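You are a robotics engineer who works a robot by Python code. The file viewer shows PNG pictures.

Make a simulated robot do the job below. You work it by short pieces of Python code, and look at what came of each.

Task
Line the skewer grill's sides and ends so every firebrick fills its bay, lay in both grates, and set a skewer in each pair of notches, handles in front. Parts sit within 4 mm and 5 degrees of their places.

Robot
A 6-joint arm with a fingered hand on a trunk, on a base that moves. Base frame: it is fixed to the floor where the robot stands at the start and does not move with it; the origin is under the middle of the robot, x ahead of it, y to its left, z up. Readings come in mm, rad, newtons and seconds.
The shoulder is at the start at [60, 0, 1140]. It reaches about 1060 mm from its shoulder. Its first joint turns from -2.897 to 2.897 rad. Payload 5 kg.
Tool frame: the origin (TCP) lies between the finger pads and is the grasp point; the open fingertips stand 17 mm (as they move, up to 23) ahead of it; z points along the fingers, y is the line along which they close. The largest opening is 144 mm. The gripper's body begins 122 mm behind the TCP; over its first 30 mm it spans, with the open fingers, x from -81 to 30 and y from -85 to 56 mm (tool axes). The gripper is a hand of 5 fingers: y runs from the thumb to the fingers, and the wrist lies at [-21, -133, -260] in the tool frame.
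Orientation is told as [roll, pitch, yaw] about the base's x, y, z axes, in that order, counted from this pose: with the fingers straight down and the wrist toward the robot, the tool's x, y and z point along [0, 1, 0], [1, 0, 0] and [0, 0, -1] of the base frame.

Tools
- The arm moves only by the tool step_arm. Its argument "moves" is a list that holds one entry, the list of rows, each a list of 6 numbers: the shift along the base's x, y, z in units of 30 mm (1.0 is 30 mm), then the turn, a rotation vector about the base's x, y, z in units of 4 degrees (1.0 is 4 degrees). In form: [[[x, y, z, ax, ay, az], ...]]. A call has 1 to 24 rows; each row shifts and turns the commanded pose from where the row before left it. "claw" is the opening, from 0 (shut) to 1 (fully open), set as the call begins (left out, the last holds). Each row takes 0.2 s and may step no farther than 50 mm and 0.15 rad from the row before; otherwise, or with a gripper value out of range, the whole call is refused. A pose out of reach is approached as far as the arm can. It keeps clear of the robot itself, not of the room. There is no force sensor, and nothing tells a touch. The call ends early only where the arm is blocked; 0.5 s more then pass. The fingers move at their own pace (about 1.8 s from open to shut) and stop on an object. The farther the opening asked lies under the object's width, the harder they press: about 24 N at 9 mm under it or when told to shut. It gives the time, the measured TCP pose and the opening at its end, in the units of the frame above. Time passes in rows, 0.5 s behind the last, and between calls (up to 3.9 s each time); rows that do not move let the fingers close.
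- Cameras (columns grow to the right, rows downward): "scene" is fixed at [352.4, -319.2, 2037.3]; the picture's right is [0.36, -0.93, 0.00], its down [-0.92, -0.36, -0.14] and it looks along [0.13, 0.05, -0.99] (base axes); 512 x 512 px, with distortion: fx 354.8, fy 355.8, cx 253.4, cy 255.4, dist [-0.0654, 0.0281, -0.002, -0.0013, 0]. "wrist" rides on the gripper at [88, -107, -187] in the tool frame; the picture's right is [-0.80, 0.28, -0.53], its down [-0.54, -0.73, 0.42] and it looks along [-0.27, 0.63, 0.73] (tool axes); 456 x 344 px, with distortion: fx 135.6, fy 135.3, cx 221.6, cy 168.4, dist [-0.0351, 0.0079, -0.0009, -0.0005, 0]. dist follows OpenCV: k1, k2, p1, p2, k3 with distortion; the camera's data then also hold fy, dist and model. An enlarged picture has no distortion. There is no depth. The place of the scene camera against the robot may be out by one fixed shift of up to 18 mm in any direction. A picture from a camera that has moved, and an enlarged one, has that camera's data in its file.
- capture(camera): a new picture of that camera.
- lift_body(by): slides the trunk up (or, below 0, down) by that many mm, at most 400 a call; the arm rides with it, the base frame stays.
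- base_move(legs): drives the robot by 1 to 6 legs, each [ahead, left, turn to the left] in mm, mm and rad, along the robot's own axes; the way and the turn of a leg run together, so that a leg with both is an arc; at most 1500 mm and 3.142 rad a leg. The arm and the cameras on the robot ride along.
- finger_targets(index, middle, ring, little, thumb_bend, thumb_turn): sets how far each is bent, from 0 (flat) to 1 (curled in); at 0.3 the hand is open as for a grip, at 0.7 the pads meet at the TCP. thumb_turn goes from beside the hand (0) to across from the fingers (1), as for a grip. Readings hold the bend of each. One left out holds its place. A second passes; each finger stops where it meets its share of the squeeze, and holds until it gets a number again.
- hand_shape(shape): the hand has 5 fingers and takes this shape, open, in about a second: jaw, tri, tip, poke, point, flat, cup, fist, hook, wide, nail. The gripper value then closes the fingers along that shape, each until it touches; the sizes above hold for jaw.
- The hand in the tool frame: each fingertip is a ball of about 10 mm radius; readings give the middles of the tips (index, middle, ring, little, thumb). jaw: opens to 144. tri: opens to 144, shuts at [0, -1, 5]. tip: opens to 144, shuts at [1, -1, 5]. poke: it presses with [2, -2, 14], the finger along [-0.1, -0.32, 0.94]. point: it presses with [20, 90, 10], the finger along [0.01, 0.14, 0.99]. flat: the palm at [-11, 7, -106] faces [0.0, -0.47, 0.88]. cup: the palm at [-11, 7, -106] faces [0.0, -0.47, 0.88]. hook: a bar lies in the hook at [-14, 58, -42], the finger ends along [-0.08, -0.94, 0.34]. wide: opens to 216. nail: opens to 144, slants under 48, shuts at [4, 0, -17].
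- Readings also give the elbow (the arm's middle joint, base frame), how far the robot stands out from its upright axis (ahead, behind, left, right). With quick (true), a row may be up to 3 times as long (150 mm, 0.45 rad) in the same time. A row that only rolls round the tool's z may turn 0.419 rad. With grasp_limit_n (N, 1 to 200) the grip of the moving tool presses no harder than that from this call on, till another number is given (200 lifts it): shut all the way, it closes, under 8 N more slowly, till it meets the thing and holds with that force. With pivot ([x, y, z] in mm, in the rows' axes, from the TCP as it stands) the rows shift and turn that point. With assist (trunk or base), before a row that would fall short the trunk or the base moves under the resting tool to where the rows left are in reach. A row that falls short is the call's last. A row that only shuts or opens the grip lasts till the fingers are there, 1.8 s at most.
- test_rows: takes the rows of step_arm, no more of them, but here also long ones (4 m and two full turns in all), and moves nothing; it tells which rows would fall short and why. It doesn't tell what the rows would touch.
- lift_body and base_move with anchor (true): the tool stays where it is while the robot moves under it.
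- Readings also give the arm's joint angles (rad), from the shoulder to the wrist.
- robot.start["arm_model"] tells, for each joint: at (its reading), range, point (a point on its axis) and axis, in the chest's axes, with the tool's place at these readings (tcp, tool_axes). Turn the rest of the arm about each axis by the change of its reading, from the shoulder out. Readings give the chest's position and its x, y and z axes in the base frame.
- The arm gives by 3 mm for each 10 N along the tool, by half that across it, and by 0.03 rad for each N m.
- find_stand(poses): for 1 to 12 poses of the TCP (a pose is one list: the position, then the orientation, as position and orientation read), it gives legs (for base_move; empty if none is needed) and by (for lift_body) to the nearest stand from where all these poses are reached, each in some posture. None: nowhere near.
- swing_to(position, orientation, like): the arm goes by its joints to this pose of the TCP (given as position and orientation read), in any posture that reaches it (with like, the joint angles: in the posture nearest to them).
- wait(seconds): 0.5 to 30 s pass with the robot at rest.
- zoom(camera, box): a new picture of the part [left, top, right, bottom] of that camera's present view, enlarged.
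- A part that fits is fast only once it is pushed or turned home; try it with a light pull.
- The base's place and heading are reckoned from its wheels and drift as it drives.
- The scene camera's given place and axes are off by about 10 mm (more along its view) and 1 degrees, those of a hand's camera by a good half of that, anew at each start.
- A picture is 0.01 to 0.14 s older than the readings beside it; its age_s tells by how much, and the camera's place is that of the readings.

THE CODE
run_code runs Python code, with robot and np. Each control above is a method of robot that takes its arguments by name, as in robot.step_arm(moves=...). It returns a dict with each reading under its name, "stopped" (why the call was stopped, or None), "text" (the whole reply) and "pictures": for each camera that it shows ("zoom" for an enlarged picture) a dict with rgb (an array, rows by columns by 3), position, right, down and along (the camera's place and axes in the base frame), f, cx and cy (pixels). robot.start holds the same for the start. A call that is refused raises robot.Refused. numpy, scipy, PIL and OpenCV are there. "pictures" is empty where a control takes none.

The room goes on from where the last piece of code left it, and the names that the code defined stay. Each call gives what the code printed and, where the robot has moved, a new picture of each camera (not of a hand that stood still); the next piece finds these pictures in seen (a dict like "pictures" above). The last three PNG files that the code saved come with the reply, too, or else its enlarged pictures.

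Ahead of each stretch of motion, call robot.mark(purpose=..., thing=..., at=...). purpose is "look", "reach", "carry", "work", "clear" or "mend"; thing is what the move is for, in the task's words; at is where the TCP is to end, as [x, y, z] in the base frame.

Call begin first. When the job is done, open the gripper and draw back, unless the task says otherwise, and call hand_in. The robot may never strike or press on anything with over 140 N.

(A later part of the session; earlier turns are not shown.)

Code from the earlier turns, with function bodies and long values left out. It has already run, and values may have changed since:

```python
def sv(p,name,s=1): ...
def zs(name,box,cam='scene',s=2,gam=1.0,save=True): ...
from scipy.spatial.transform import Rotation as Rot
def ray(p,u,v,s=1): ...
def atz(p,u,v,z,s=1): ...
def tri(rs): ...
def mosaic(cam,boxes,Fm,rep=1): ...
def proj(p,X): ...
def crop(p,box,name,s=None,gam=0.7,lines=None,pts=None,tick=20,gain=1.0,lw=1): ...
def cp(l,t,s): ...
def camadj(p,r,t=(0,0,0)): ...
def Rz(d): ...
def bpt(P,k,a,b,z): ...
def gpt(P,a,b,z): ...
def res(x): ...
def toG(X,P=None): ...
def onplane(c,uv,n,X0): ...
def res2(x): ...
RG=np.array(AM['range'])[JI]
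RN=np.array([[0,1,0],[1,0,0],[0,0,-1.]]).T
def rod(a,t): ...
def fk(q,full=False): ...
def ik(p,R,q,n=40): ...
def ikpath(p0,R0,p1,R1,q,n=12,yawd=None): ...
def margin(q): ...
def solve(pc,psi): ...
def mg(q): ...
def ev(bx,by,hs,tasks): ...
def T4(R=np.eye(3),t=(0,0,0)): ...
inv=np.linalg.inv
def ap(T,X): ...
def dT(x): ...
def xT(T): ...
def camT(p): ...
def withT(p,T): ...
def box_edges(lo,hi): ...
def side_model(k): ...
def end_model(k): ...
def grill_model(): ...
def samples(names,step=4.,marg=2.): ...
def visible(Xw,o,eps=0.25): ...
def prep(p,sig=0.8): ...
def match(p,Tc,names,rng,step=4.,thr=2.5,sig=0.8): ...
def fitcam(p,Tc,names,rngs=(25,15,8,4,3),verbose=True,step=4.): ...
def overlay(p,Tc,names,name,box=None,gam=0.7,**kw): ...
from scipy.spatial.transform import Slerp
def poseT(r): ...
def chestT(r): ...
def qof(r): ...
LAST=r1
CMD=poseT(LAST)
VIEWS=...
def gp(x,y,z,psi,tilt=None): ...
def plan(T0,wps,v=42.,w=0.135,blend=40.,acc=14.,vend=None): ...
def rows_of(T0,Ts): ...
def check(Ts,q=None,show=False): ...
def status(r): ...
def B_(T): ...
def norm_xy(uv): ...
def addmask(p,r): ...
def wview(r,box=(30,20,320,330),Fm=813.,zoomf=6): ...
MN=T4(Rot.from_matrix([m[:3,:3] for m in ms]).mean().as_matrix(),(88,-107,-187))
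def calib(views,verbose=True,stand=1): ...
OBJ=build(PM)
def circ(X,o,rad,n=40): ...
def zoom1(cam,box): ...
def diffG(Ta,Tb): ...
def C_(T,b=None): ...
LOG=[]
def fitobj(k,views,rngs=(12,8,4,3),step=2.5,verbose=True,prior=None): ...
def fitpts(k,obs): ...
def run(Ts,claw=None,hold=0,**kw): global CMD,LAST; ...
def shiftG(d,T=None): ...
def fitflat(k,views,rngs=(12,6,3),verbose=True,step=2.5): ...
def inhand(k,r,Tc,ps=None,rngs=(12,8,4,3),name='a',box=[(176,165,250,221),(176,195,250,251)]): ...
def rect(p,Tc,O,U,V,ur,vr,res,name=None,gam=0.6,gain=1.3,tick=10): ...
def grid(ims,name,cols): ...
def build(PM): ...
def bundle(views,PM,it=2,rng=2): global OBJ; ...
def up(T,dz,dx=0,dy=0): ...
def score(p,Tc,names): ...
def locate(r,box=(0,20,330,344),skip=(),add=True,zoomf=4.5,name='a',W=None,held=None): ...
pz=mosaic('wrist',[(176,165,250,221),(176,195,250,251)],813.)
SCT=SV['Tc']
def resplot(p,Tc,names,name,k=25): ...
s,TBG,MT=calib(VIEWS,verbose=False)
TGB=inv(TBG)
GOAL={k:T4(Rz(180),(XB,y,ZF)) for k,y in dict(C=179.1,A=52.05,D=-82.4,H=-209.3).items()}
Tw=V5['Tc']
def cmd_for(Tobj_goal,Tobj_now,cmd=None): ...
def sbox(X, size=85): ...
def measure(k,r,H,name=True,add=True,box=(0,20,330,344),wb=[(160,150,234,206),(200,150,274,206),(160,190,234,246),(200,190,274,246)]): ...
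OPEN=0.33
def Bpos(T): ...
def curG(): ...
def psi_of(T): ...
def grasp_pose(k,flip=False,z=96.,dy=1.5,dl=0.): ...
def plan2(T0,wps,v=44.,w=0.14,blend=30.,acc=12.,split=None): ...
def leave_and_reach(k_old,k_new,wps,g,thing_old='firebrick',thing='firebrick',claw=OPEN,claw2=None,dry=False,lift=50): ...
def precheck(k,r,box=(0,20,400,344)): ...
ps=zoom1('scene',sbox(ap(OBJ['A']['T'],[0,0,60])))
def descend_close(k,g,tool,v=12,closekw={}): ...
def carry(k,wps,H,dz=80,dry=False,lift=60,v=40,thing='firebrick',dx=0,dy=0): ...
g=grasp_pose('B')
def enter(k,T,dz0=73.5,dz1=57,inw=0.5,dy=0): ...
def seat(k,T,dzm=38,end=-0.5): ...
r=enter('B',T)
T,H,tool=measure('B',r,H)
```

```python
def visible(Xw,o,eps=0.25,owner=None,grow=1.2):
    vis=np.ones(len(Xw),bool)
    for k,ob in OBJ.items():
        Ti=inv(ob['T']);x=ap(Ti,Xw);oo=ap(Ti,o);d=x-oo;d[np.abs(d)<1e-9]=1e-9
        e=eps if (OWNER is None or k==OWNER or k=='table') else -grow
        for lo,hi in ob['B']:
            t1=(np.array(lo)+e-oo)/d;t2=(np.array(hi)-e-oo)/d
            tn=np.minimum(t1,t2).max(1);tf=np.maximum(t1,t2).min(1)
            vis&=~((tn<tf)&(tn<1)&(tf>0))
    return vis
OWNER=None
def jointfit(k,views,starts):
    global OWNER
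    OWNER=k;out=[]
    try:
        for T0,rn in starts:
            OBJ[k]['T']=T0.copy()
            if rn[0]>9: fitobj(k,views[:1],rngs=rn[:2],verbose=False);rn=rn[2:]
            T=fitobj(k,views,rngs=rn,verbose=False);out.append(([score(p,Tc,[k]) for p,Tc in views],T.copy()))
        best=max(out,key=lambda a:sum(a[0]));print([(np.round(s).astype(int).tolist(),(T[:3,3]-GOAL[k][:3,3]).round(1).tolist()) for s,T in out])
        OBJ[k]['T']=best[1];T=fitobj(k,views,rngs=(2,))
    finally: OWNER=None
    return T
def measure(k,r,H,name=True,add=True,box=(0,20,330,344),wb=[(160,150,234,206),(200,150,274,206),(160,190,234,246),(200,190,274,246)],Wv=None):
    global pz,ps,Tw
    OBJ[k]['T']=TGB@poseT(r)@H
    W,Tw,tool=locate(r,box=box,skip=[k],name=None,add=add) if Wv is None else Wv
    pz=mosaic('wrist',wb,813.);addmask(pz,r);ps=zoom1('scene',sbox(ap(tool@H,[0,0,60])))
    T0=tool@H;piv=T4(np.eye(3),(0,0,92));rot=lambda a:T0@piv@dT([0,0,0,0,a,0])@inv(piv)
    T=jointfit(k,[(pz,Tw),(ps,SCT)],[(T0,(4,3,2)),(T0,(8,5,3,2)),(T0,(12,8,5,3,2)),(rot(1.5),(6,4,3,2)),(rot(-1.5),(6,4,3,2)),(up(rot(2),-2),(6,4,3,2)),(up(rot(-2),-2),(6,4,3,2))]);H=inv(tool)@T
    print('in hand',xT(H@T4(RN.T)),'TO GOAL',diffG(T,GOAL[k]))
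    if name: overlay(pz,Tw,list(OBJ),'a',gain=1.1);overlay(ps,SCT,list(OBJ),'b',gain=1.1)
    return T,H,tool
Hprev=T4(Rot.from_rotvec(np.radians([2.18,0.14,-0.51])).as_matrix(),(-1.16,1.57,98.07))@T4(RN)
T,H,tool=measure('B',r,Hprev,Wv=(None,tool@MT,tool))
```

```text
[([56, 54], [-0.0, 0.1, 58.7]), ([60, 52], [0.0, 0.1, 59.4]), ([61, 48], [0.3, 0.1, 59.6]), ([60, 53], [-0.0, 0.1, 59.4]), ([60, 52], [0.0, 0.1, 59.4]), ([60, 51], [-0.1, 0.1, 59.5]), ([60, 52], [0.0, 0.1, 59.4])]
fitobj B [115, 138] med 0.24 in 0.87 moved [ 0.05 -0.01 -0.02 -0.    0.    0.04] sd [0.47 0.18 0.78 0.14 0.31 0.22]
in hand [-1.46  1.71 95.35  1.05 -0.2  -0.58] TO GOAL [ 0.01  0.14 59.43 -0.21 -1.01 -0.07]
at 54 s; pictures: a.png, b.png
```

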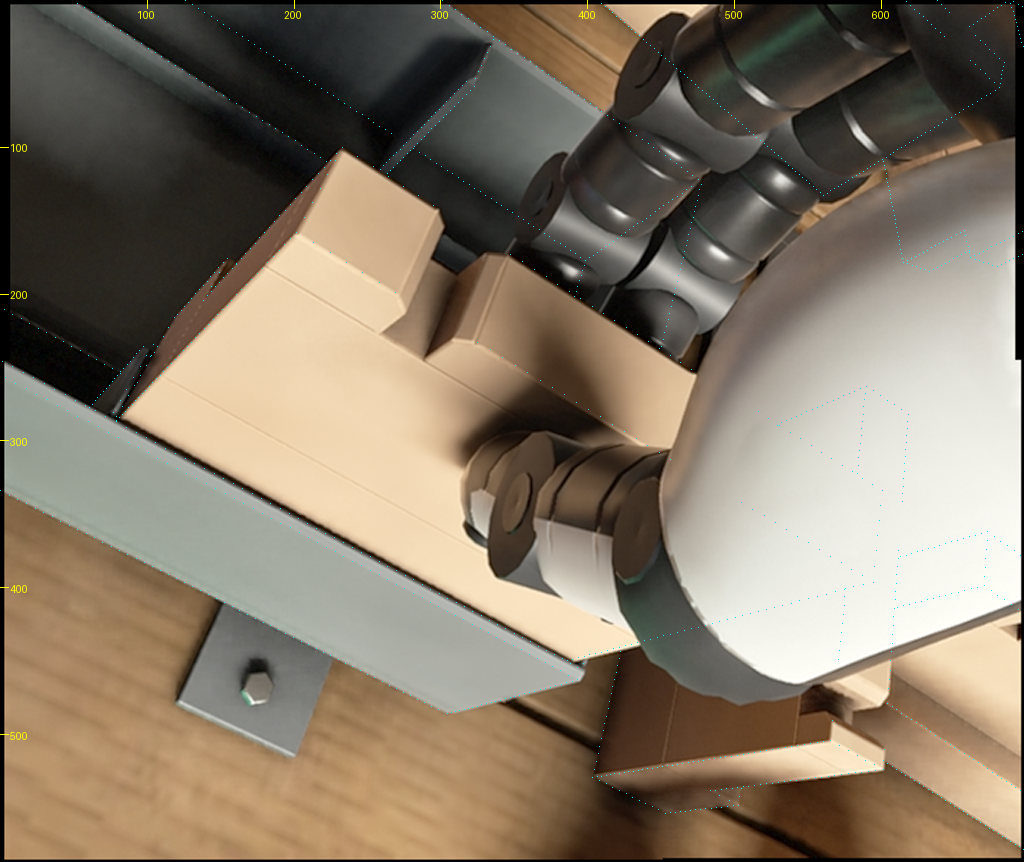

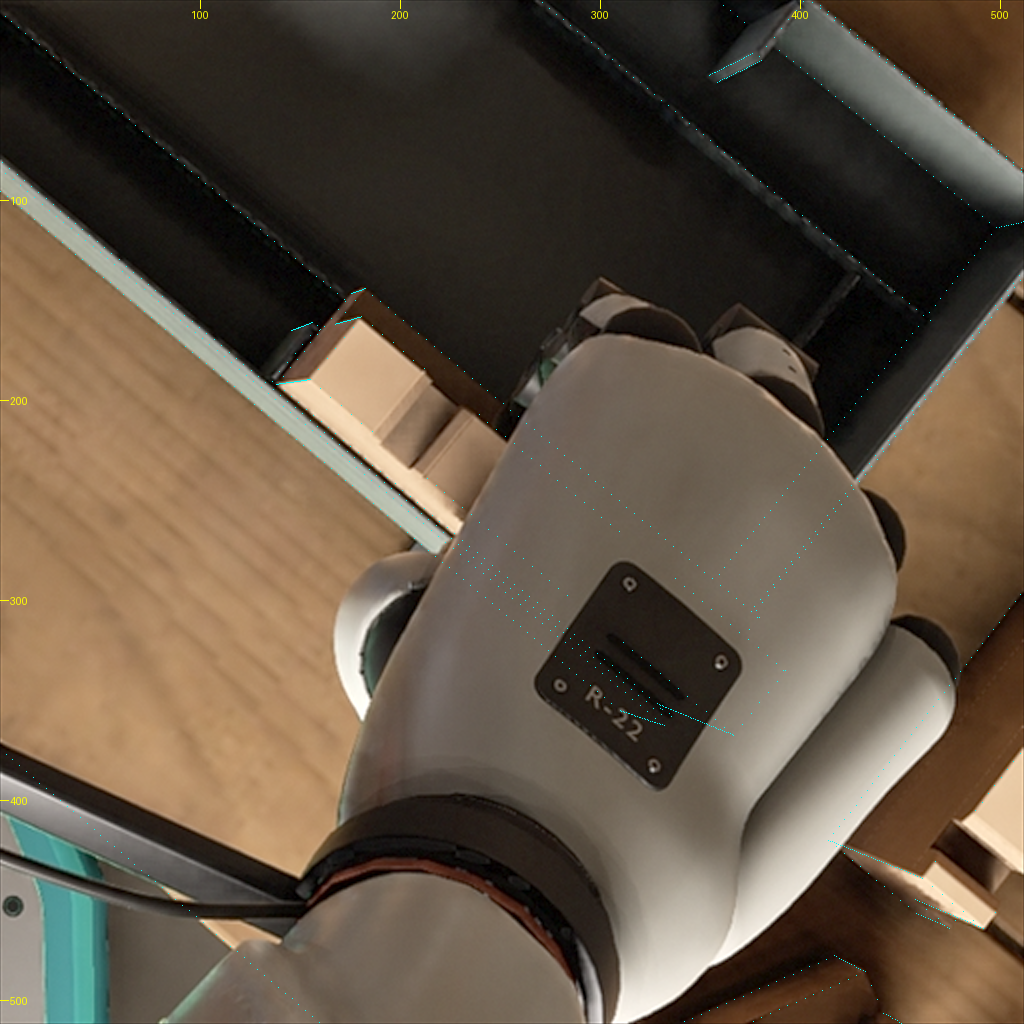

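```python
r=seat('B',T);T,H,tool=measure('B',r,H)
```

```text
t 56.1 stop None G [ -77.27 -185.61  128.76] psi -0.7 err [ 0.16  0.05 -0.31  0.22  0.02  0.08] gap 17.9 trunk 76.0
[(1165, [-77.3, -186.5, 129.5]), (1166, [-77.3, -186.5, 129.5]), (1164, [-77.3, -186.5, 129.5]), (1166, [-77.3, -186.5, 129.5]), (1166, [-77.3, -186.5, 129.5])]
fitcam n 1640 med 0.29 in 0.92
tool [ -77.31 -186.51  129.45] cam-read [-0.04 -0.9   0.68  0.06 -0.05  0.14] cam-cmd [ 0.09 -0.79  0.37  0.26  0.04  0.22]
[([25, 51], [-0.4, -0.6, 0.4]), ([24, 50], [-0.5, -0.6, 1.0]), ([29, 30], [-0.2, -0.8, -2.3]), ([24, 50], [-0.5, -0.6, 1.1]), ([25, 51], [-0.4, -0.6, 0.4]), ([24, 50], [-0.5, -0.6, 1.1]), ([25, 51], [-0.4, -0.6, 0.4])]
fitobj B [61, 124] med 0.31 in 0.86 moved [-0.01  0.01 -0.    0.    0.01  0.  ] sd [0.61 0.53 0.74 0.34 0.38 0.26]
in hand [-0.99  0.63 95.91  1.21  0.08  0.23] TO GOAL [-0.44 -0.59  0.37  0.16  0.08 -0.78]
at 56 s; pictures: scene, wrist, a.png, b.png
```

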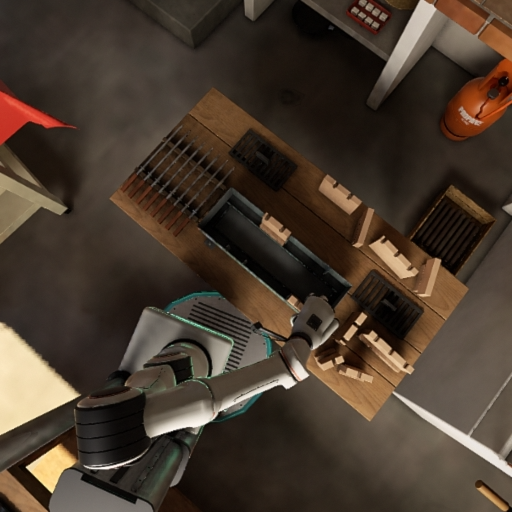

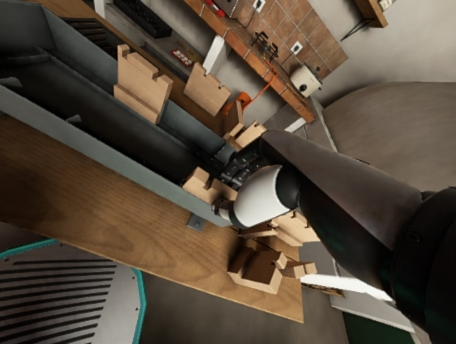

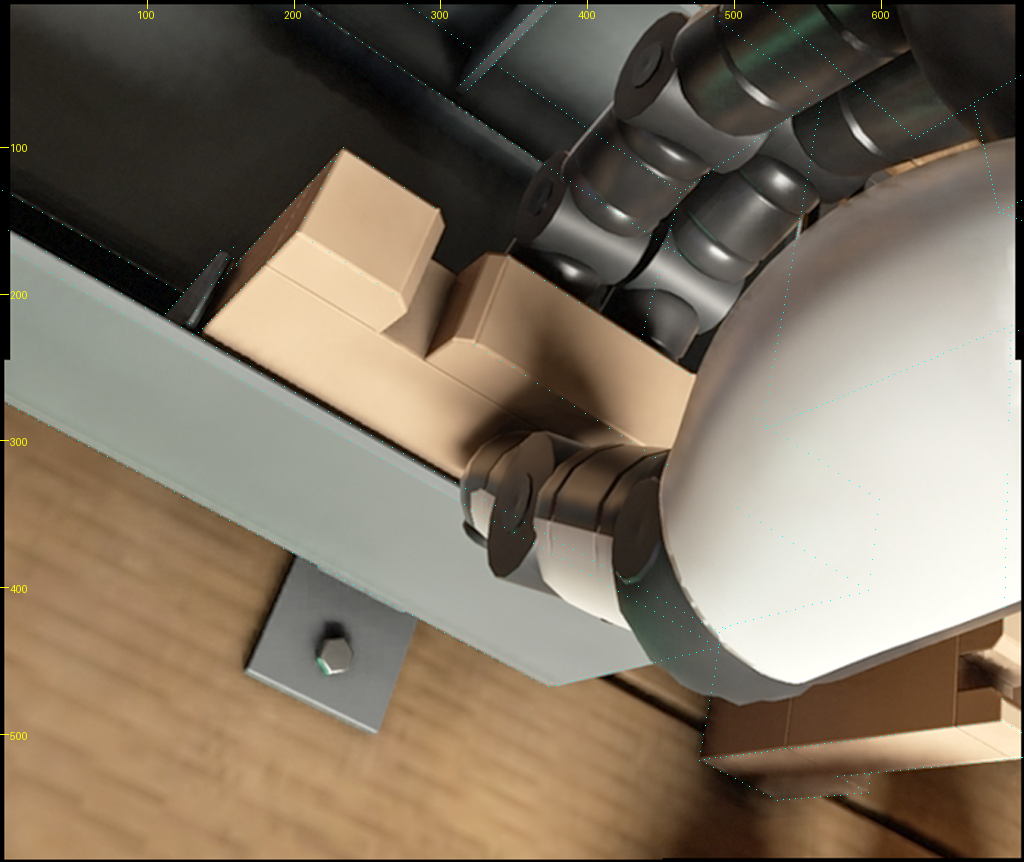

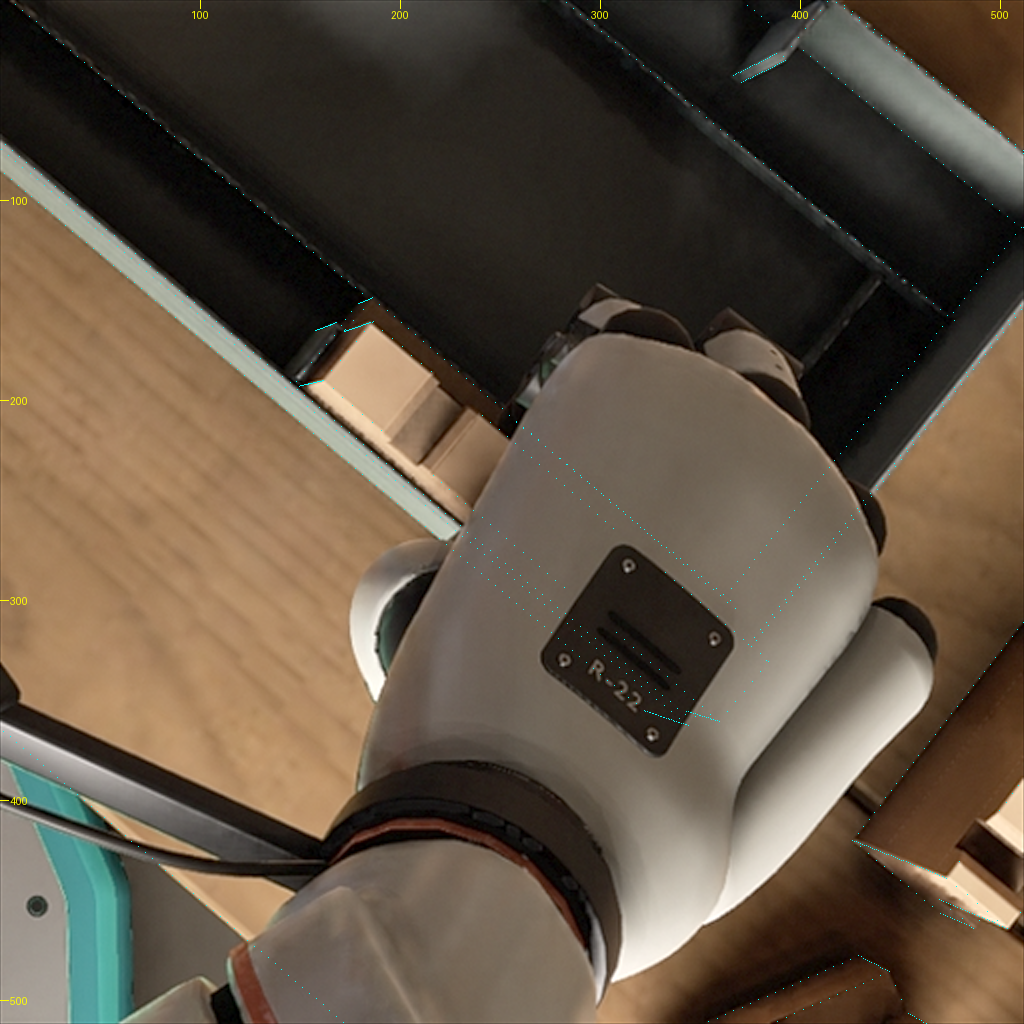

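```python
s,TBG,MT=calib(VIEWS,verbose=False);TGB=inv(TBG);print(xT(inv(MN)@MT))
BIAS=np.mean([diffG(v['Tc']@inv(MT),TGB@v['cmd']) for v in VIEWS[5:]],0);print(BIAS)
OBJ['B']['T']=GOAL['B'].copy()
def hang(H,a=1.3):
    piv=T4(np.eye(3),(0,0,92));return H@piv@dT([0,0,0,0,a,0])@inv(piv)
g=grasp_pose('C',dy=1.0)
r=leave_and_reach('B','C',[gp(0,-160,195,0),gp(295,-45,185,0),up(g,42)],g)
tool=precheck('C',r)
```

```text
[ 0.16  1.08 -3.68  0.17 -0.01 -0.07]
[ 0.31  0.91 -0.34  0.07  0.    0.25]
rows 18 ikerr 0.0002 elbow 1.47..2.55 J5 -0.00..1.10 J6 0.39..0.58 J7 -1.92..-0.28 maxstep 0.16
rows 4 ikerr 0.0000 elbow 1.47..1.49 J5 0.00..0.05 J6 0.35..0.44 J7 -0.28..-0.28 maxstep 0.02
[4, 14]
t 58.6 stop None G [ -72.05 -183.77  172.43] psi -0.8 err [ 0.35  0.11 -1.81  0.19 -0.05 -0.01] gap 48.5 trunk 76.0
t 62.4 stop None G [311.59 -35.63 138.26] psi -0.1 err [ 1.79  1.5  -0.08 -0.01  0.16  0.29] gap 48.5 trunk 76.0
[(363, [312.1, -34.8, 138.2]), (361, [312.1, -34.8, 138.2]), (130, [311.7, -39.3, 136.0]), (362, [312.1, -34.8, 138.2]), (362, [312.1, -34.8, 138.2])]
fitcam n 535 med 0.28 in 0.89
tool [312.13 -34.81 138.21] cam-read [ 0.54  0.82 -0.05  0.15  0.07  0.  ] cam-cmd [ 1.75  2.81 -0.13  0.09  0.22  0.29]
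fitflat C [219, 129] med 0.23 in 0.83 moved [-0.17  0.02  0.17] at [311.52 -36.69   0.     0.     0.     0.07]
at 62 s; pictures: scene, wrist, a.png, b.png
```

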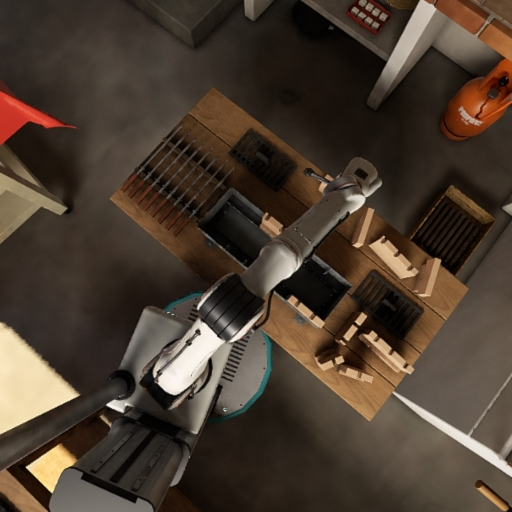

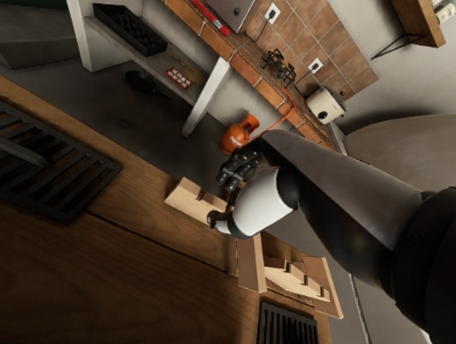

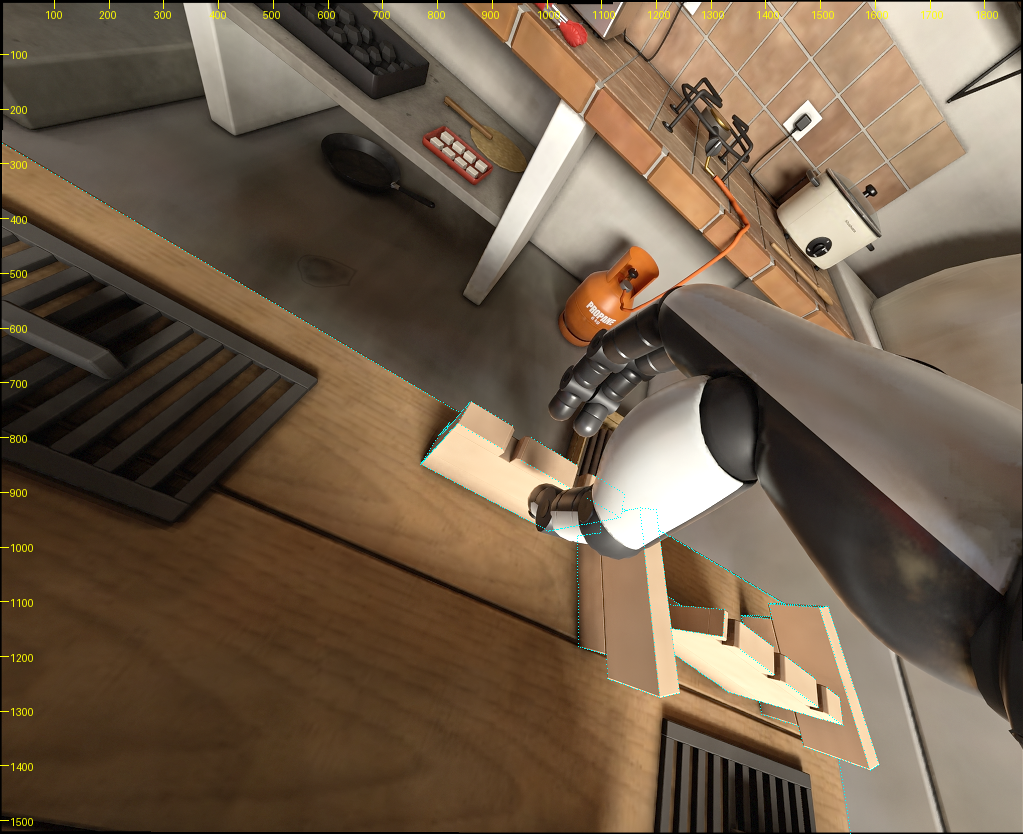

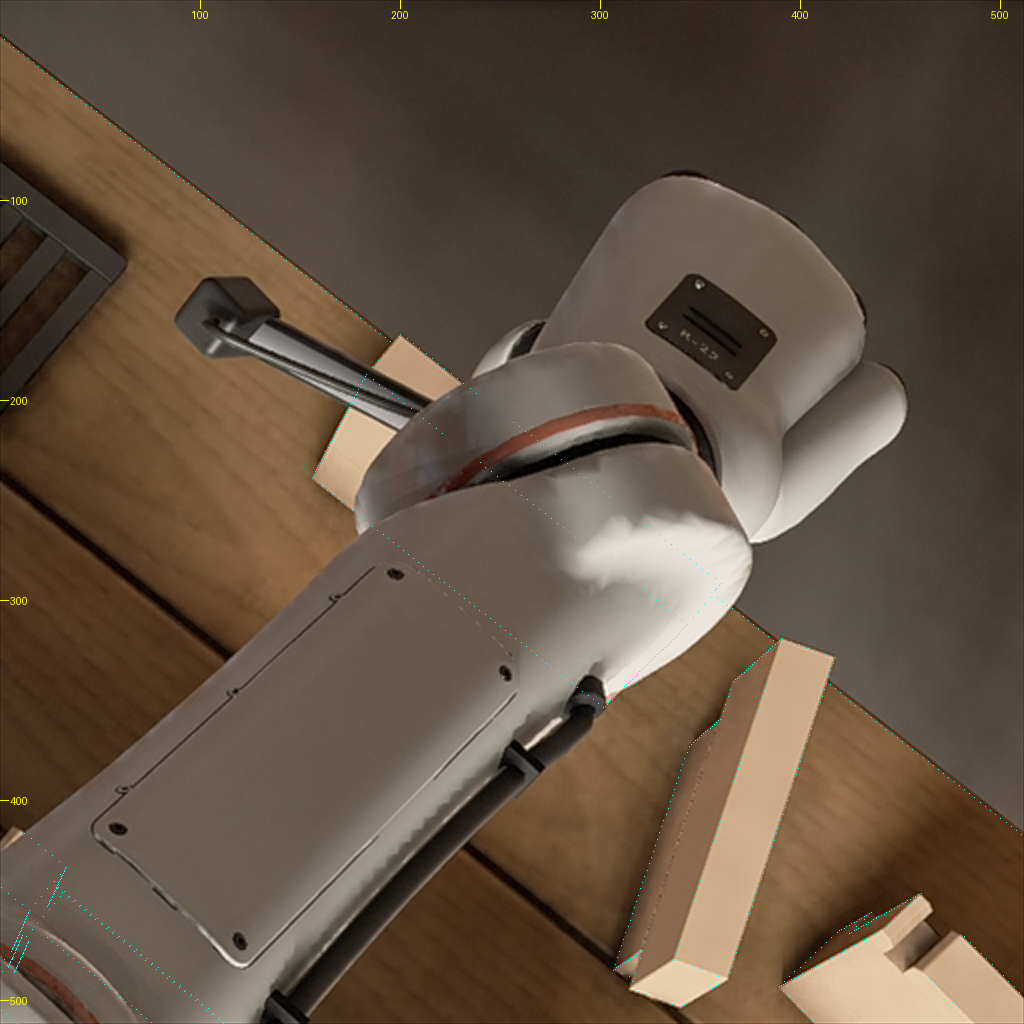

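```python
g=grasp_pose('C',dy=1.0);r,H=descend_close('C',g,tool)
if H is not None:
    H=hang(H);r=carry('C',[gp(245,80,215,-45),gp(140,190,230,-135),gp(78,188,226,-180)],H,lift=60,dy=0.5)
    if r: T,H,tool=measure('C',r,H)
```

```text
t 63.8 stop None G [308.55 -39.15  95.86] psi -0.1 err [-0.1   0.41 -0.26  0.1   0.41  0.16] gap 48.5 trunk 76.0
fitflat C [152, 161] med 0.73 in 0.63 moved [ 0.42 -0.37  0.19] at [311.94 -37.05   0.     0.     0.     0.26]
t 65.7 stop None G [308.52 -39.05  95.56] psi -0.1 err [-0.1   0.51 -0.56  0.08  0.36  0.16] gap 18.4 trunk 76.0
[[11.6, 17.6, 5.1], [-13.2, 19.0, 4.5], [0.1, -17.9, 3.5]]
rows 34 ikerr 0.0002 elbow 0.71..1.57 J5 -1.64..0.06 J6 0.35..3.07 J7 -0.29..2.49 maxstep 0.39
rows 9 ikerr 0.0001 elbow 1.06..1.14 J5 -0.77..-0.60 J6 2.23..2.49 J7 2.49..2.64 maxstep 0.03
[17, 17]
clearance (np.float64(4.1), 'A', 33)
t 70.2 stop None G [197.57 129.75 221.95] psi -86.0 err [ 0.77  0.48 -0.21  0.37 -0.19  0.17] gap 16.7 trunk 76.0
t 73.2 stop None G [131.37 189.24 228.93] psi -138.5 err [56.65 -8.05 19.43 -0.17 -2.   41.76] gap 16.1 trunk 76.0
[(915, [130.5, 190.7, 228.2]), (1069, [130.7, 190.1, 228.8]), (658, [126.5, 188.1, 230.0]), (1092, [131.6, 190.0, 227.8]), (1094, [131.7, 190.0, 227.8])]
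fitcam n 1652 med 0.31 in 0.89
tool [131.65 190.04 227.8 ] cam-read [ 0.28  0.8  -1.13 -0.09  0.44  0.01] cam-cmd [56.53 11.35 18.28  0.58 -1.54 41.76]
[([47, 120], [59.8, 12.6, 97.9]), ([103, 68], [60.1, 12.4, 98.0]), ([103, 68], [60.1, 12.4, 98.0]), ([103, 68], [60.1, 12.4, 98.0]), ([103, 68], [60.1, 12.4, 98.0]), ([103, 68], [60.1, 12.4, 98.0]), ([103, 68], [60.1, 12.4, 98.0])]
fitobj C [195, 232] med 0.25 in 0.75 moved [-0. -0.  0. -0. -0. -0.] sd [0.09 0.13 0.2  0.11 0.09 0.1 ]
in hand [ 0.65 -2.49 96.57  1.95 -0.26 -1.84] TO GOAL [60.07 12.36 98.05  1.   -2.09 43.34]
at 73 s; pictures: scene, wrist, a.png, b.png
```

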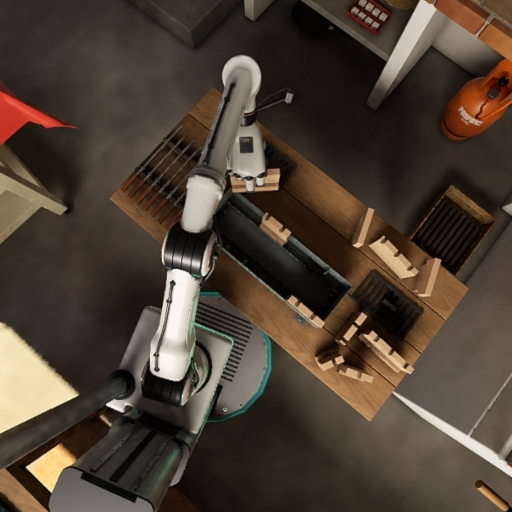

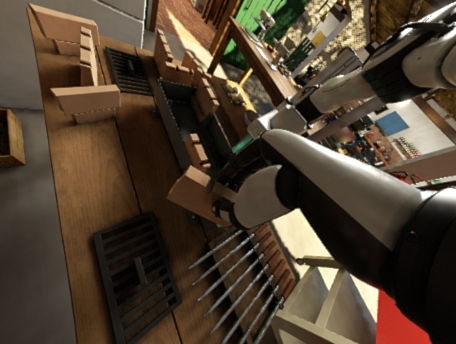

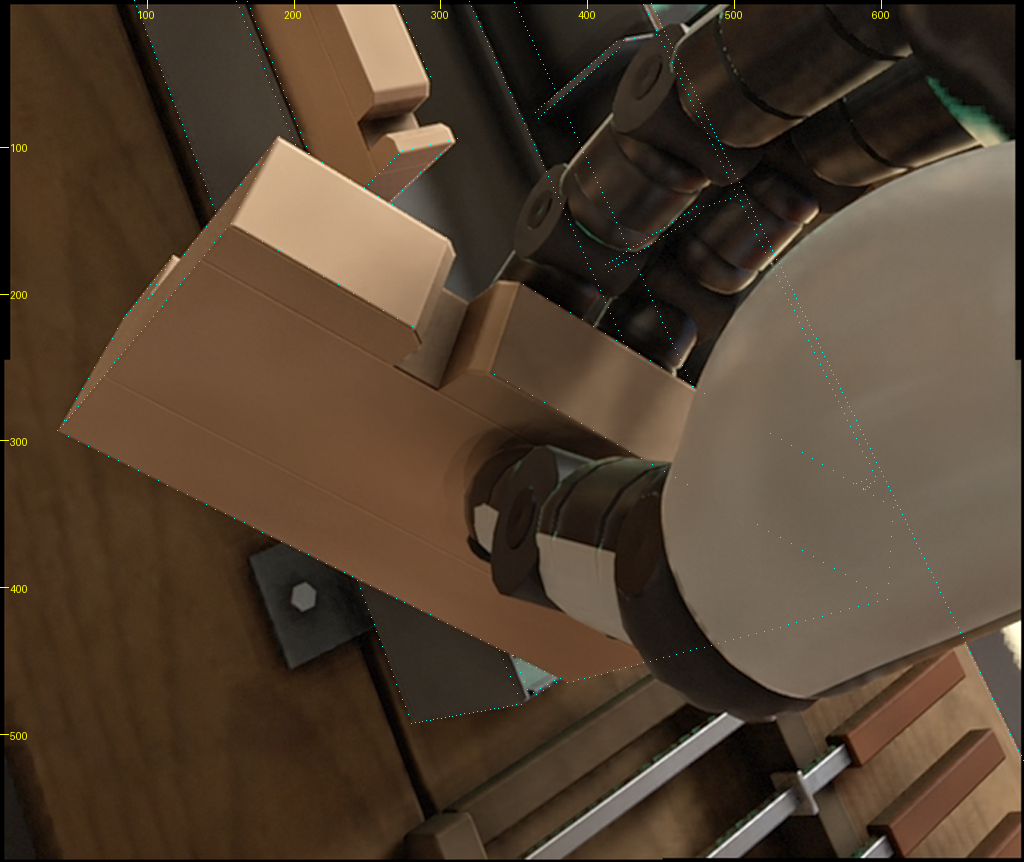

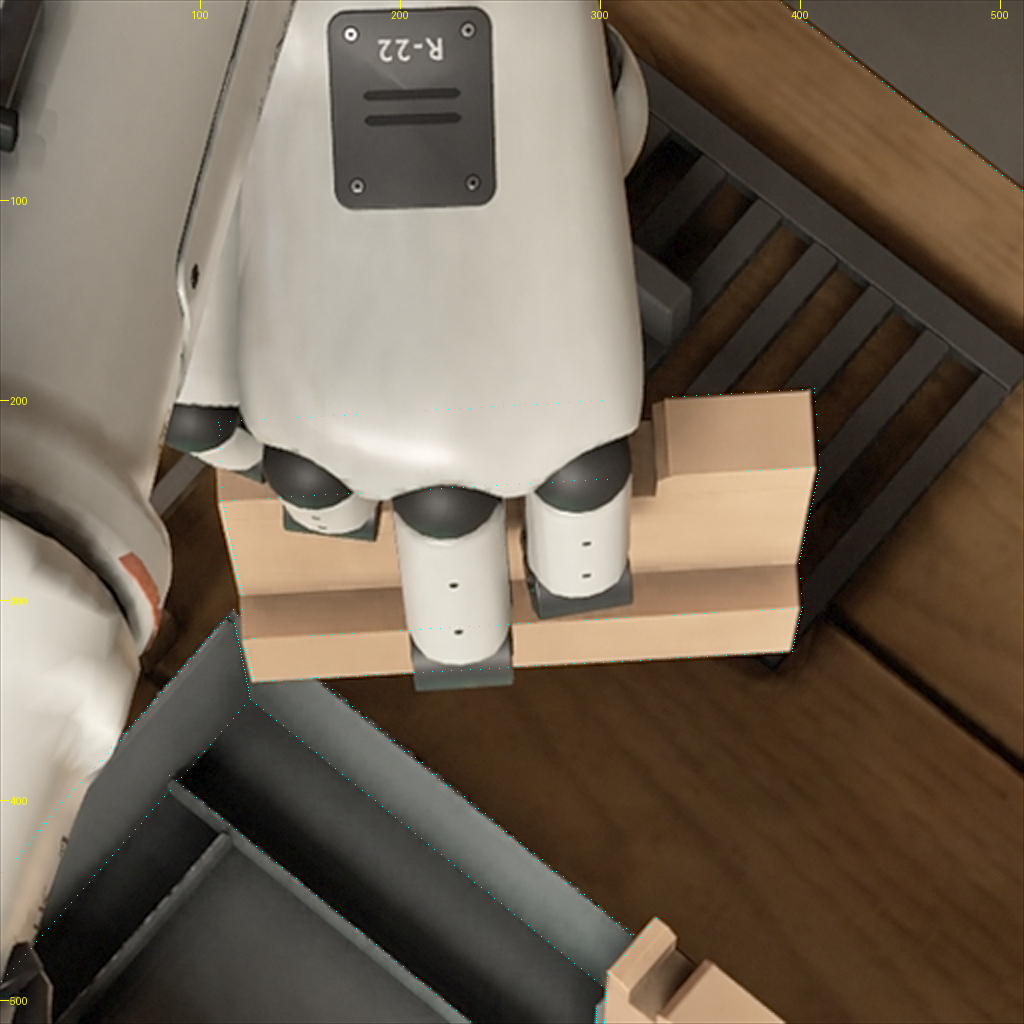

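```python
print(LOG[-1][1]['text'])
def check(Ts,q=None,show=False):
    q=qof(LAST) if q is None else q;Ci=inv(chestT(LAST));Q=[q];em=0
    for T in Ts:
        Tc=Ci@T;q,e=ik(Tc[:3,3],Tc[:3,:3],q);Q.append(q);em=max(em,e)
    Q=np.array(Q)
    if show:print(Q)
    m=np.minimum(Q[2:]-RG[:,0],RG[:,1]-Q[2:]).min(0) if len(Q)>2 else np.ones(6)
    bad=(m<np.array([.1,.1,0.0,.1,.08,.06])).any()
    print('rows',len(Ts),'ikerr %.4f'%em,'elbow %.2f..%.2f'%(Q[:,2].min(),Q[:,2].max()),'J5 %.2f..%.2f'%(Q[:,3].min(),Q[:,3].max()),'J6 %.2f..%.2f'%(Q[:,4].min(),Q[:,4].max()),'J7 %.2f..%.2f'%(Q[:,5].min(),Q[:,5].max()),'maxstep %.2f'%np.abs(np.diff(Q,axis=0)).max(),'LIMIT' if bad else '')
    return Q[-1],(1 if bad else em)
def run(Ts,claw=None,hold=0,**kw):
    global CMD,LAST
    Ts=list(Ts);Ts+= [Ts[-1] if Ts else CMD]*hold
    n=int(np.ceil(len(Ts)/24));sz=int(np.ceil(len(Ts)/n))
    for i in range(0,len(Ts),sz):
        ch=Ts[i:i+sz];a=dict(moves=[rows_of(CMD,ch)],**kw)
        if claw is not None and i==0:a['claw']=claw
        r=robot.step_arm(**a);LAST=r;CMD=ch[-1];LOG.append((a,{k:v for k,v in r.items() if k!='pictures'},CMD))
        e=diffG(poseT(r),CMD)
        if r['stopped'] or np.abs(e[:3]).max()>8 or np.abs(e[3:]).max()>2.5: print(r['text']);status(r);raise RuntimeError('stopped or short')
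    status(r);return r
c=LOG[-2][2];
for i,row in enumerate(LOG[-1][0]['moves'][0]):
    c=T4(Rot.from_rotvec(np.radians(np.array(row[3:])*4)).as_matrix()@c[:3,:3],c[:3,3]+np.array(row[:3])*30);print(i,diffG(poseT(LAST),c))
```

```text
t: 73.2
position: [713.4, -185.3, 1011.2]
orientation: [0.006, 0.012, -2.744]
finger_gap: 16.1
shape: tri
bend: [0.66, 0.65, 1.0, 1.0, 0.66, 1.0]
fingertips: [[10.6, 17.8, 4.7], [-12.4, 18.9, 5.6], [-36.6, -5.9, -92.5], [-52.7, -8.3, -101.0], [-0.9, -17.0, 2.7]]
joint angles: [-0.113, 0.925, 0.0, 0.768, -1.463, 2.829, 1.553]
elbow: [412.7, -161.2, 1288.1]
out of reach, approached as far as the arm can: row 10 (row 10: joint 5 at its end (1 is at the shoulder); short by 9.0 mm and 0.14 rad)
joints allow a turn about the tool's z of: [0.0, -2.443]
trunk travel left (down, up): [-514.0, 76.0]
robot x, y, heading: [47.6, -195.2, -0.006]
stands out: [841.0, 319.0, 319.0, 319.0]
chest position: [50.3, -191.3, 1104.0]
chest axes: [[1.0, -0.0042, -0.0021], [0.0042, 1.0, -0.0006], [0.0021, 0.0006, 1.0]]
0 [-41.86  75.98   6.47   0.4   -0.8  -51.  ]
1 [-39.74  71.44   5.98   0.38  -0.8  -48.03]
2 [-36.49  64.44   5.22   0.35  -0.8  -43.47]
3 [-32.09  54.98   4.2    0.31  -0.8  -37.3 ]
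4 [-26.78  43.57   2.97   0.26  -0.8  -29.85]
5 [-21.4   31.99   1.73   0.21  -0.8  -22.29]
6 [-16.02  20.42   0.48   0.16  -0.79 -14.74]
7 [-10.59   8.92  -0.75   0.11  -0.78  -7.18]
8 [-2.99  1.48 -1.07  0.06 -0.77  0.37]
9 [ 6.91 -1.66 -0.42  0.01 -0.76  7.93]
10 [16.88 -4.69  0.26 -0.04 -0.74 15.48]
11 [26.84 -7.71  0.93 -0.09 -0.73 23.04]
12 [ 36.67 -10.69   1.6   -0.14  -0.71  30.49]
13 [ 44.81 -13.16   2.15  -0.18  -0.69  36.66]
14 [ 50.85 -13.03   6.29  -0.19  -0.98  40.37]
15 [ 54.81 -10.62  13.38  -0.19  -1.53  41.76]
16 [56.65 -8.05 19.43 -0.17 -2.   41.76]
at 73 s; pictures: none, as the robot has not moved
```

```python
print(robot.test_rows(moves=[[[0,0,0,0,0,0]]])['text'])
CMD=C_(tool)
for wps in ([gp(100,195,222,-142),gp(76,192,218,-178)],[gp(85,200,222,-140),gp(72,192,216,-178)]):
    carry('C',wps,H,lift=0,dy=0.5,dry=True)
```

```text
every row is in reach
fingertips at the last pose, as now bent (base frame): [[703.0, -203.0, 1006.0], [693.0, -181.0, 1005.0], [706.0, -150.0, 1104.0], [701.0, -134.0, 1112.0], [730.0, -178.0, 1008.0]]
rows 10 ikerr 0.0001 elbow 0.77..1.05 J5 -1.46..-0.78 J6 2.51..2.83 J7 1.55..2.50 maxstep 0.16 
rows 9 ikerr 0.0001 elbow 1.05..1.12 J5 -0.78..-0.59 J6 2.25..2.52 J7 2.50..2.65 maxstep 0.04 
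[10]
clearance (np.float64(4.1), 'A', 9)
not moved
rows 11 ikerr 0.0002 elbow 0.77..1.06 J5 -1.46..-0.77 J6 2.50..2.83 J7 1.55..2.50 maxstep 0.13 
rows 9 ikerr 0.0001 elbow 1.05..1.12 J5 -0.78..-0.59 J6 2.25..2.52 J7 2.50..2.65 maxstep 0.04 
[11]
clearance (np.float64(4.1), 'A', 10)
not moved
at 73 s; pictures: scene, wrist
```

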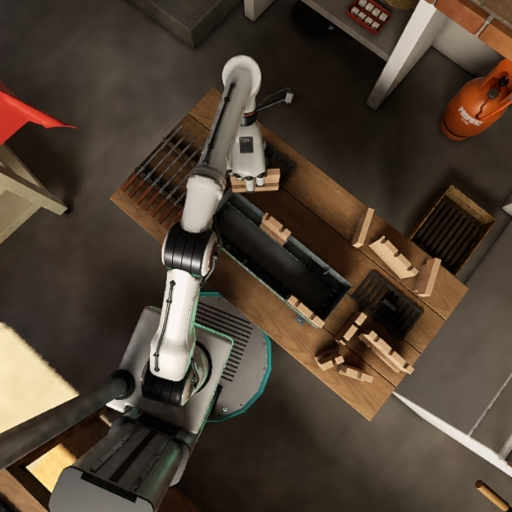

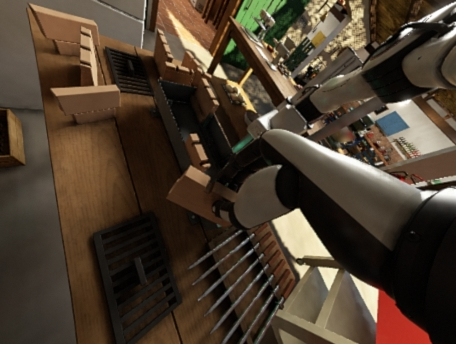

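```python
r=carry('C',[gp(95,197,222,-142),gp(76,192,218,-178)],H,lift=0,dy=1.5,v=30)
if r: T,H,tool=measure('C',r,H)
```

```text
rows 9 ikerr 0.0001 elbow 0.77..1.04 J5 -1.46..-0.78 J6 2.51..2.83 J7 1.55..2.50 maxstep 0.16 
rows 9 ikerr 0.0001 elbow 1.04..1.12 J5 -0.78..-0.59 J6 2.25..2.52 J7 2.50..2.65 maxstep 0.04 
[9]
clearance (np.float64(5.1), 'A', 8)
t 75.9 stop None G [ 77.96 180.44 208.74] psi 178.0 err [ 2.82 -1.34 -1.38 -0.23 -0.29  0.11] gap 16.1 trunk 76.0
[(544, [75.9, 180.5, 207.7]), (549, [77.0, 181.2, 208.5]), (372, [73.4, 179.9, 207.4]), (543, [75.9, 180.6, 207.7]), (502, [75.8, 180.0, 206.9])]
fitcam n 1009 med 0.5 in 0.82
tool [ 77.05 181.22 208.51] cam-read [-0.91  0.78 -0.23 -0.26  0.37  0.12] cam-cmd [ 2.19  0.42 -1.62 -0.39  0.02  0.23]
[([99, 66], [1.4, 0.7, 77.8]), ([99, 66], [1.4, 0.7, 77.8]), ([99, 66], [1.4, 0.7, 77.8]), ([69, 35], [4.8, 0.4, 76.7]), ([99, 66], [1.4, 0.7, 77.8]), ([90, 29], [5.8, 0.3, 76.4]), ([99, 66], [1.4, 0.7, 77.8])]
fitobj C [190, 194] med 0.33 in 0.9 moved [-0. -0.  0.  0. -0.  0.] sd [0.14 0.15 0.29 0.12 0.12 0.17]
in hand [ 0.15 -2.02 97.47  1.85 -0.92 -1.71] TO GOAL [ 1.38  0.75 77.84  0.21  0.1  -0.17]
at 76 s; pictures: scene, wrist, a.png, b.png
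```

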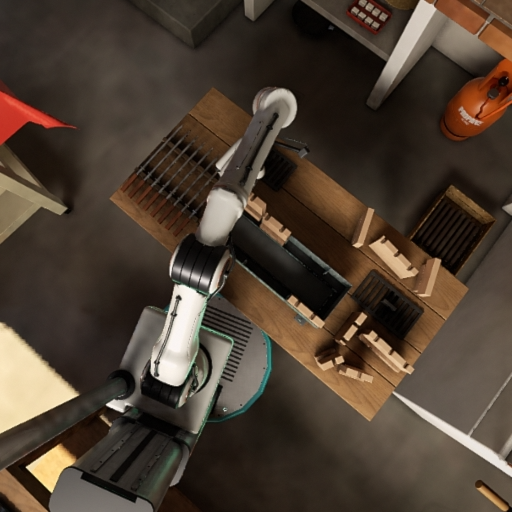

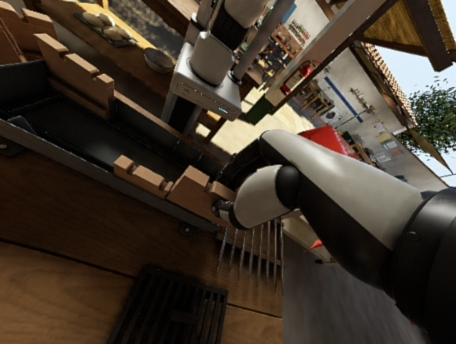

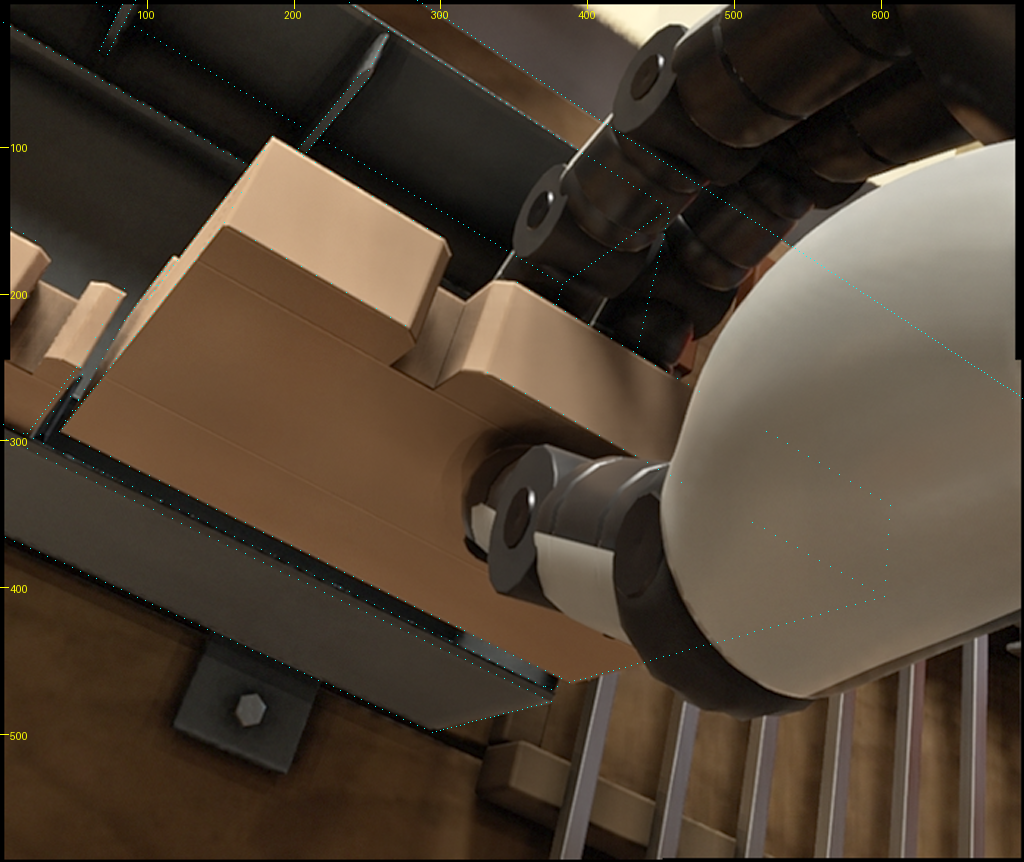

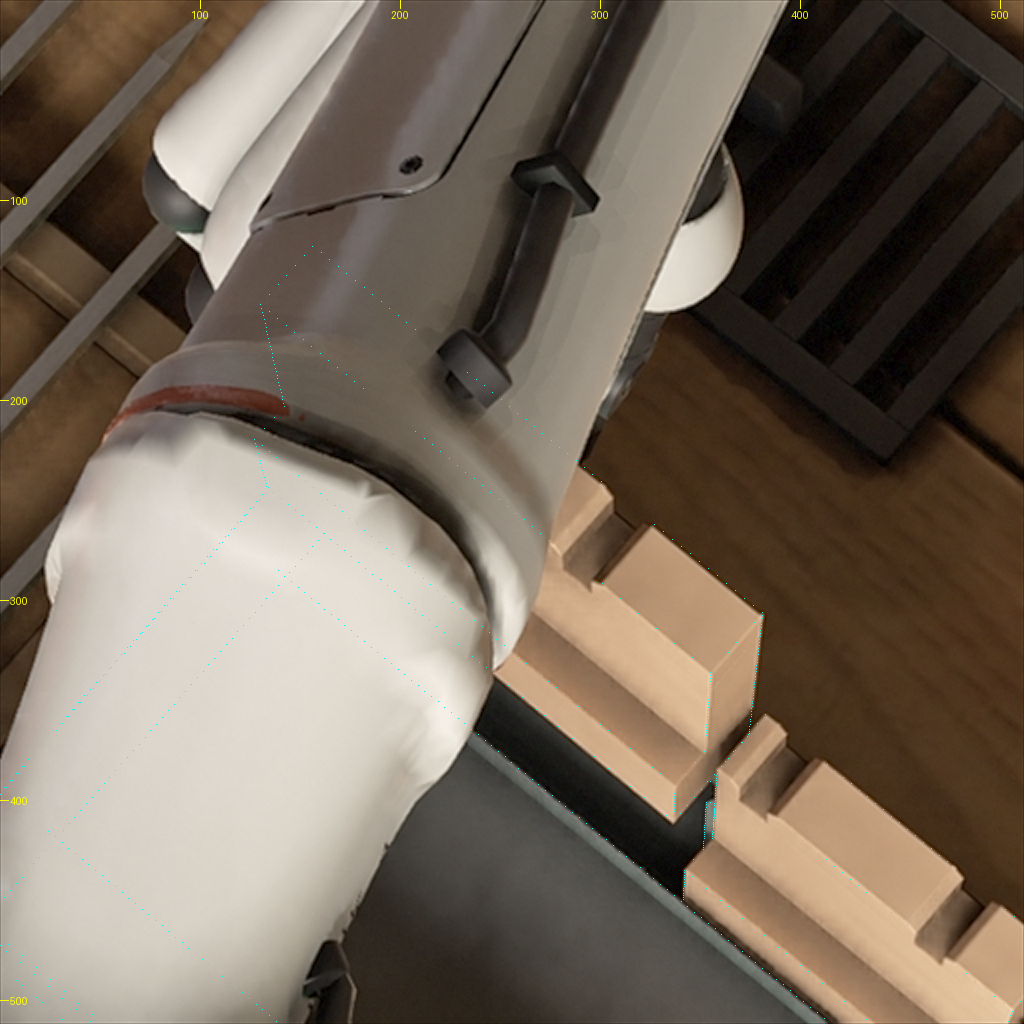

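```python
def refine_seated(ks):
    global OWNER
    for k in ks:
        p=zoom1('scene',sbox(ap(OBJ[k]['T'],[0,0,80])));OWNER=k
        try:
            T0=OBJ[k]['T'].copy();fitflat(k,[(p,SCT)],rngs=(3,2),verbose=False);m=match(p,SCT,[k],2.)
        finally: OWNER=None
        print(k,len(m['off']),np.median(np.abs(m['off'])).round(2),diffG(OBJ[k]['T'],GOAL[k]))
        if len(m['off'])<40 or np.median(np.abs(m['off']))>0.45: OBJ[k]['T']=T0;print('  kept')
refine_seated('AB')
VIEWS.pop();T,H,tool=measure('C',r,H,name=False)
```

```text
A 110 0.21 [0.62 0.34 0.   0.   0.   0.1 ]
B 123 0.28 [ 0.16 -0.85  0.    0.    0.   -0.64]
[(558, [76.9, 180.9, 208.3]), (577, [77.0, 181.0, 208.5]), (350, [73.1, 180.3, 207.0]), (573, [77.0, 181.0, 208.5]), (452, [75.9, 180.3, 206.4])]
fitcam n 1048 med 0.5 in 0.83
tool [ 77.05 180.96 208.5 ] cam-read [-0.91  0.52 -0.25 -0.23  0.38  0.11] cam-cmd [ 2.19  0.16 -1.63 -0.35  0.03  0.22]
[([101, 77], [1.3, 0.6, 77.8]), ([101, 77], [1.3, 0.6, 77.8]), ([101, 77], [1.3, 0.6, 77.8]), ([101, 77], [1.3, 0.6, 77.8]), ([101, 77], [1.3, 0.6, 77.8]), ([101, 77], [1.3, 0.6, 77.8]), ([101, 77], [1.3, 0.6, 77.8])]
fitobj C [190, 197] med 0.27 in 0.89 moved [-0. -0.  0. -0. -0.  0.] sd [0.14 0.15 0.28 0.12 0.11 0.16]
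in hand [ 0.13 -2.   97.52  1.85 -0.92 -1.69] TO GOAL [ 1.34  0.57 77.78  0.24  0.11 -0.18]
at 76 s; pictures: 716_zoom.png, 717_zoom.png, 718_zoom.png
```

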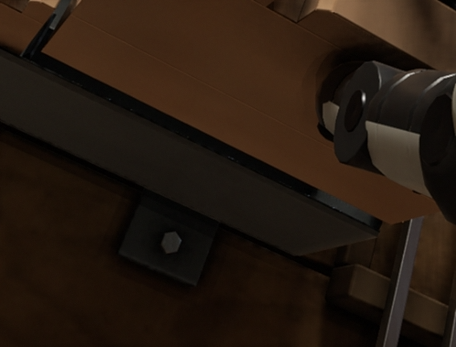

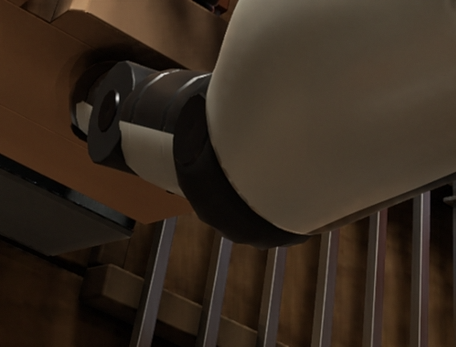

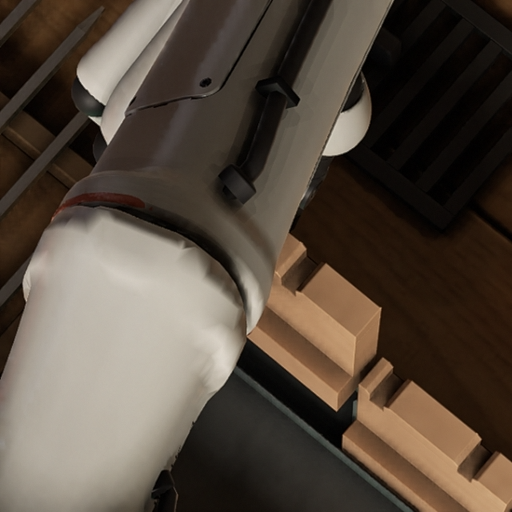

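```python
r=enter('C',T,inw=1.0);T,H,tool=measure('C',r,H)
```

```text
t 77.3 stop None G [ 73.3  181.1  190.35] psi 178.0 err [ 1.06  0.11  1.   -0.32 -0.39 -0.07] gap 16.1 trunk 76.0
[(580, [73.4, 181.1, 190.4]), (582, [73.4, 181.1, 190.4]), (456, [72.1, 183.6, 187.7]), (579, [73.4, 181.1, 190.3]), (579, [73.4, 181.1, 190.3])]
fitcam n 1027 med 0.47 in 0.83
tool [ 73.53 181.07 190.54] cam-read [ 0.23 -0.03  0.19 -0.11  0.28  0.07] cam-cmd [ 1.2   0.41  1.19 -0.29 -0.19  0.  ]
[([59, 78], [-2.1, 0.9, 58.9]), ([59, 79], [-2.1, 0.9, 58.9]), ([55, 22], [13.6, -0.9, 69.7]), ([59, 78], [-2.1, 0.9, 58.9]), ([89, 35], [-4.6, 1.1, 59.4]), ([59, 78], [-2.1, 0.9, 58.9]), ([72, 68], [-3.0, 0.8, 63.4])]
fitobj C [153, 202] med 0.39 in 0.83 moved [-0.    0.    0.01  0.    0.01  0.  ] sd [0.2  0.17 0.55 0.13 0.27 0.18]
in hand [-0.23 -0.49 93.97  1.82 -1.13 -2.13] TO GOAL [-3.03  0.83 63.4   0.27 -0.19  0.22]
at 77 s; pictures: scene, wrist, a.png, b.png
```

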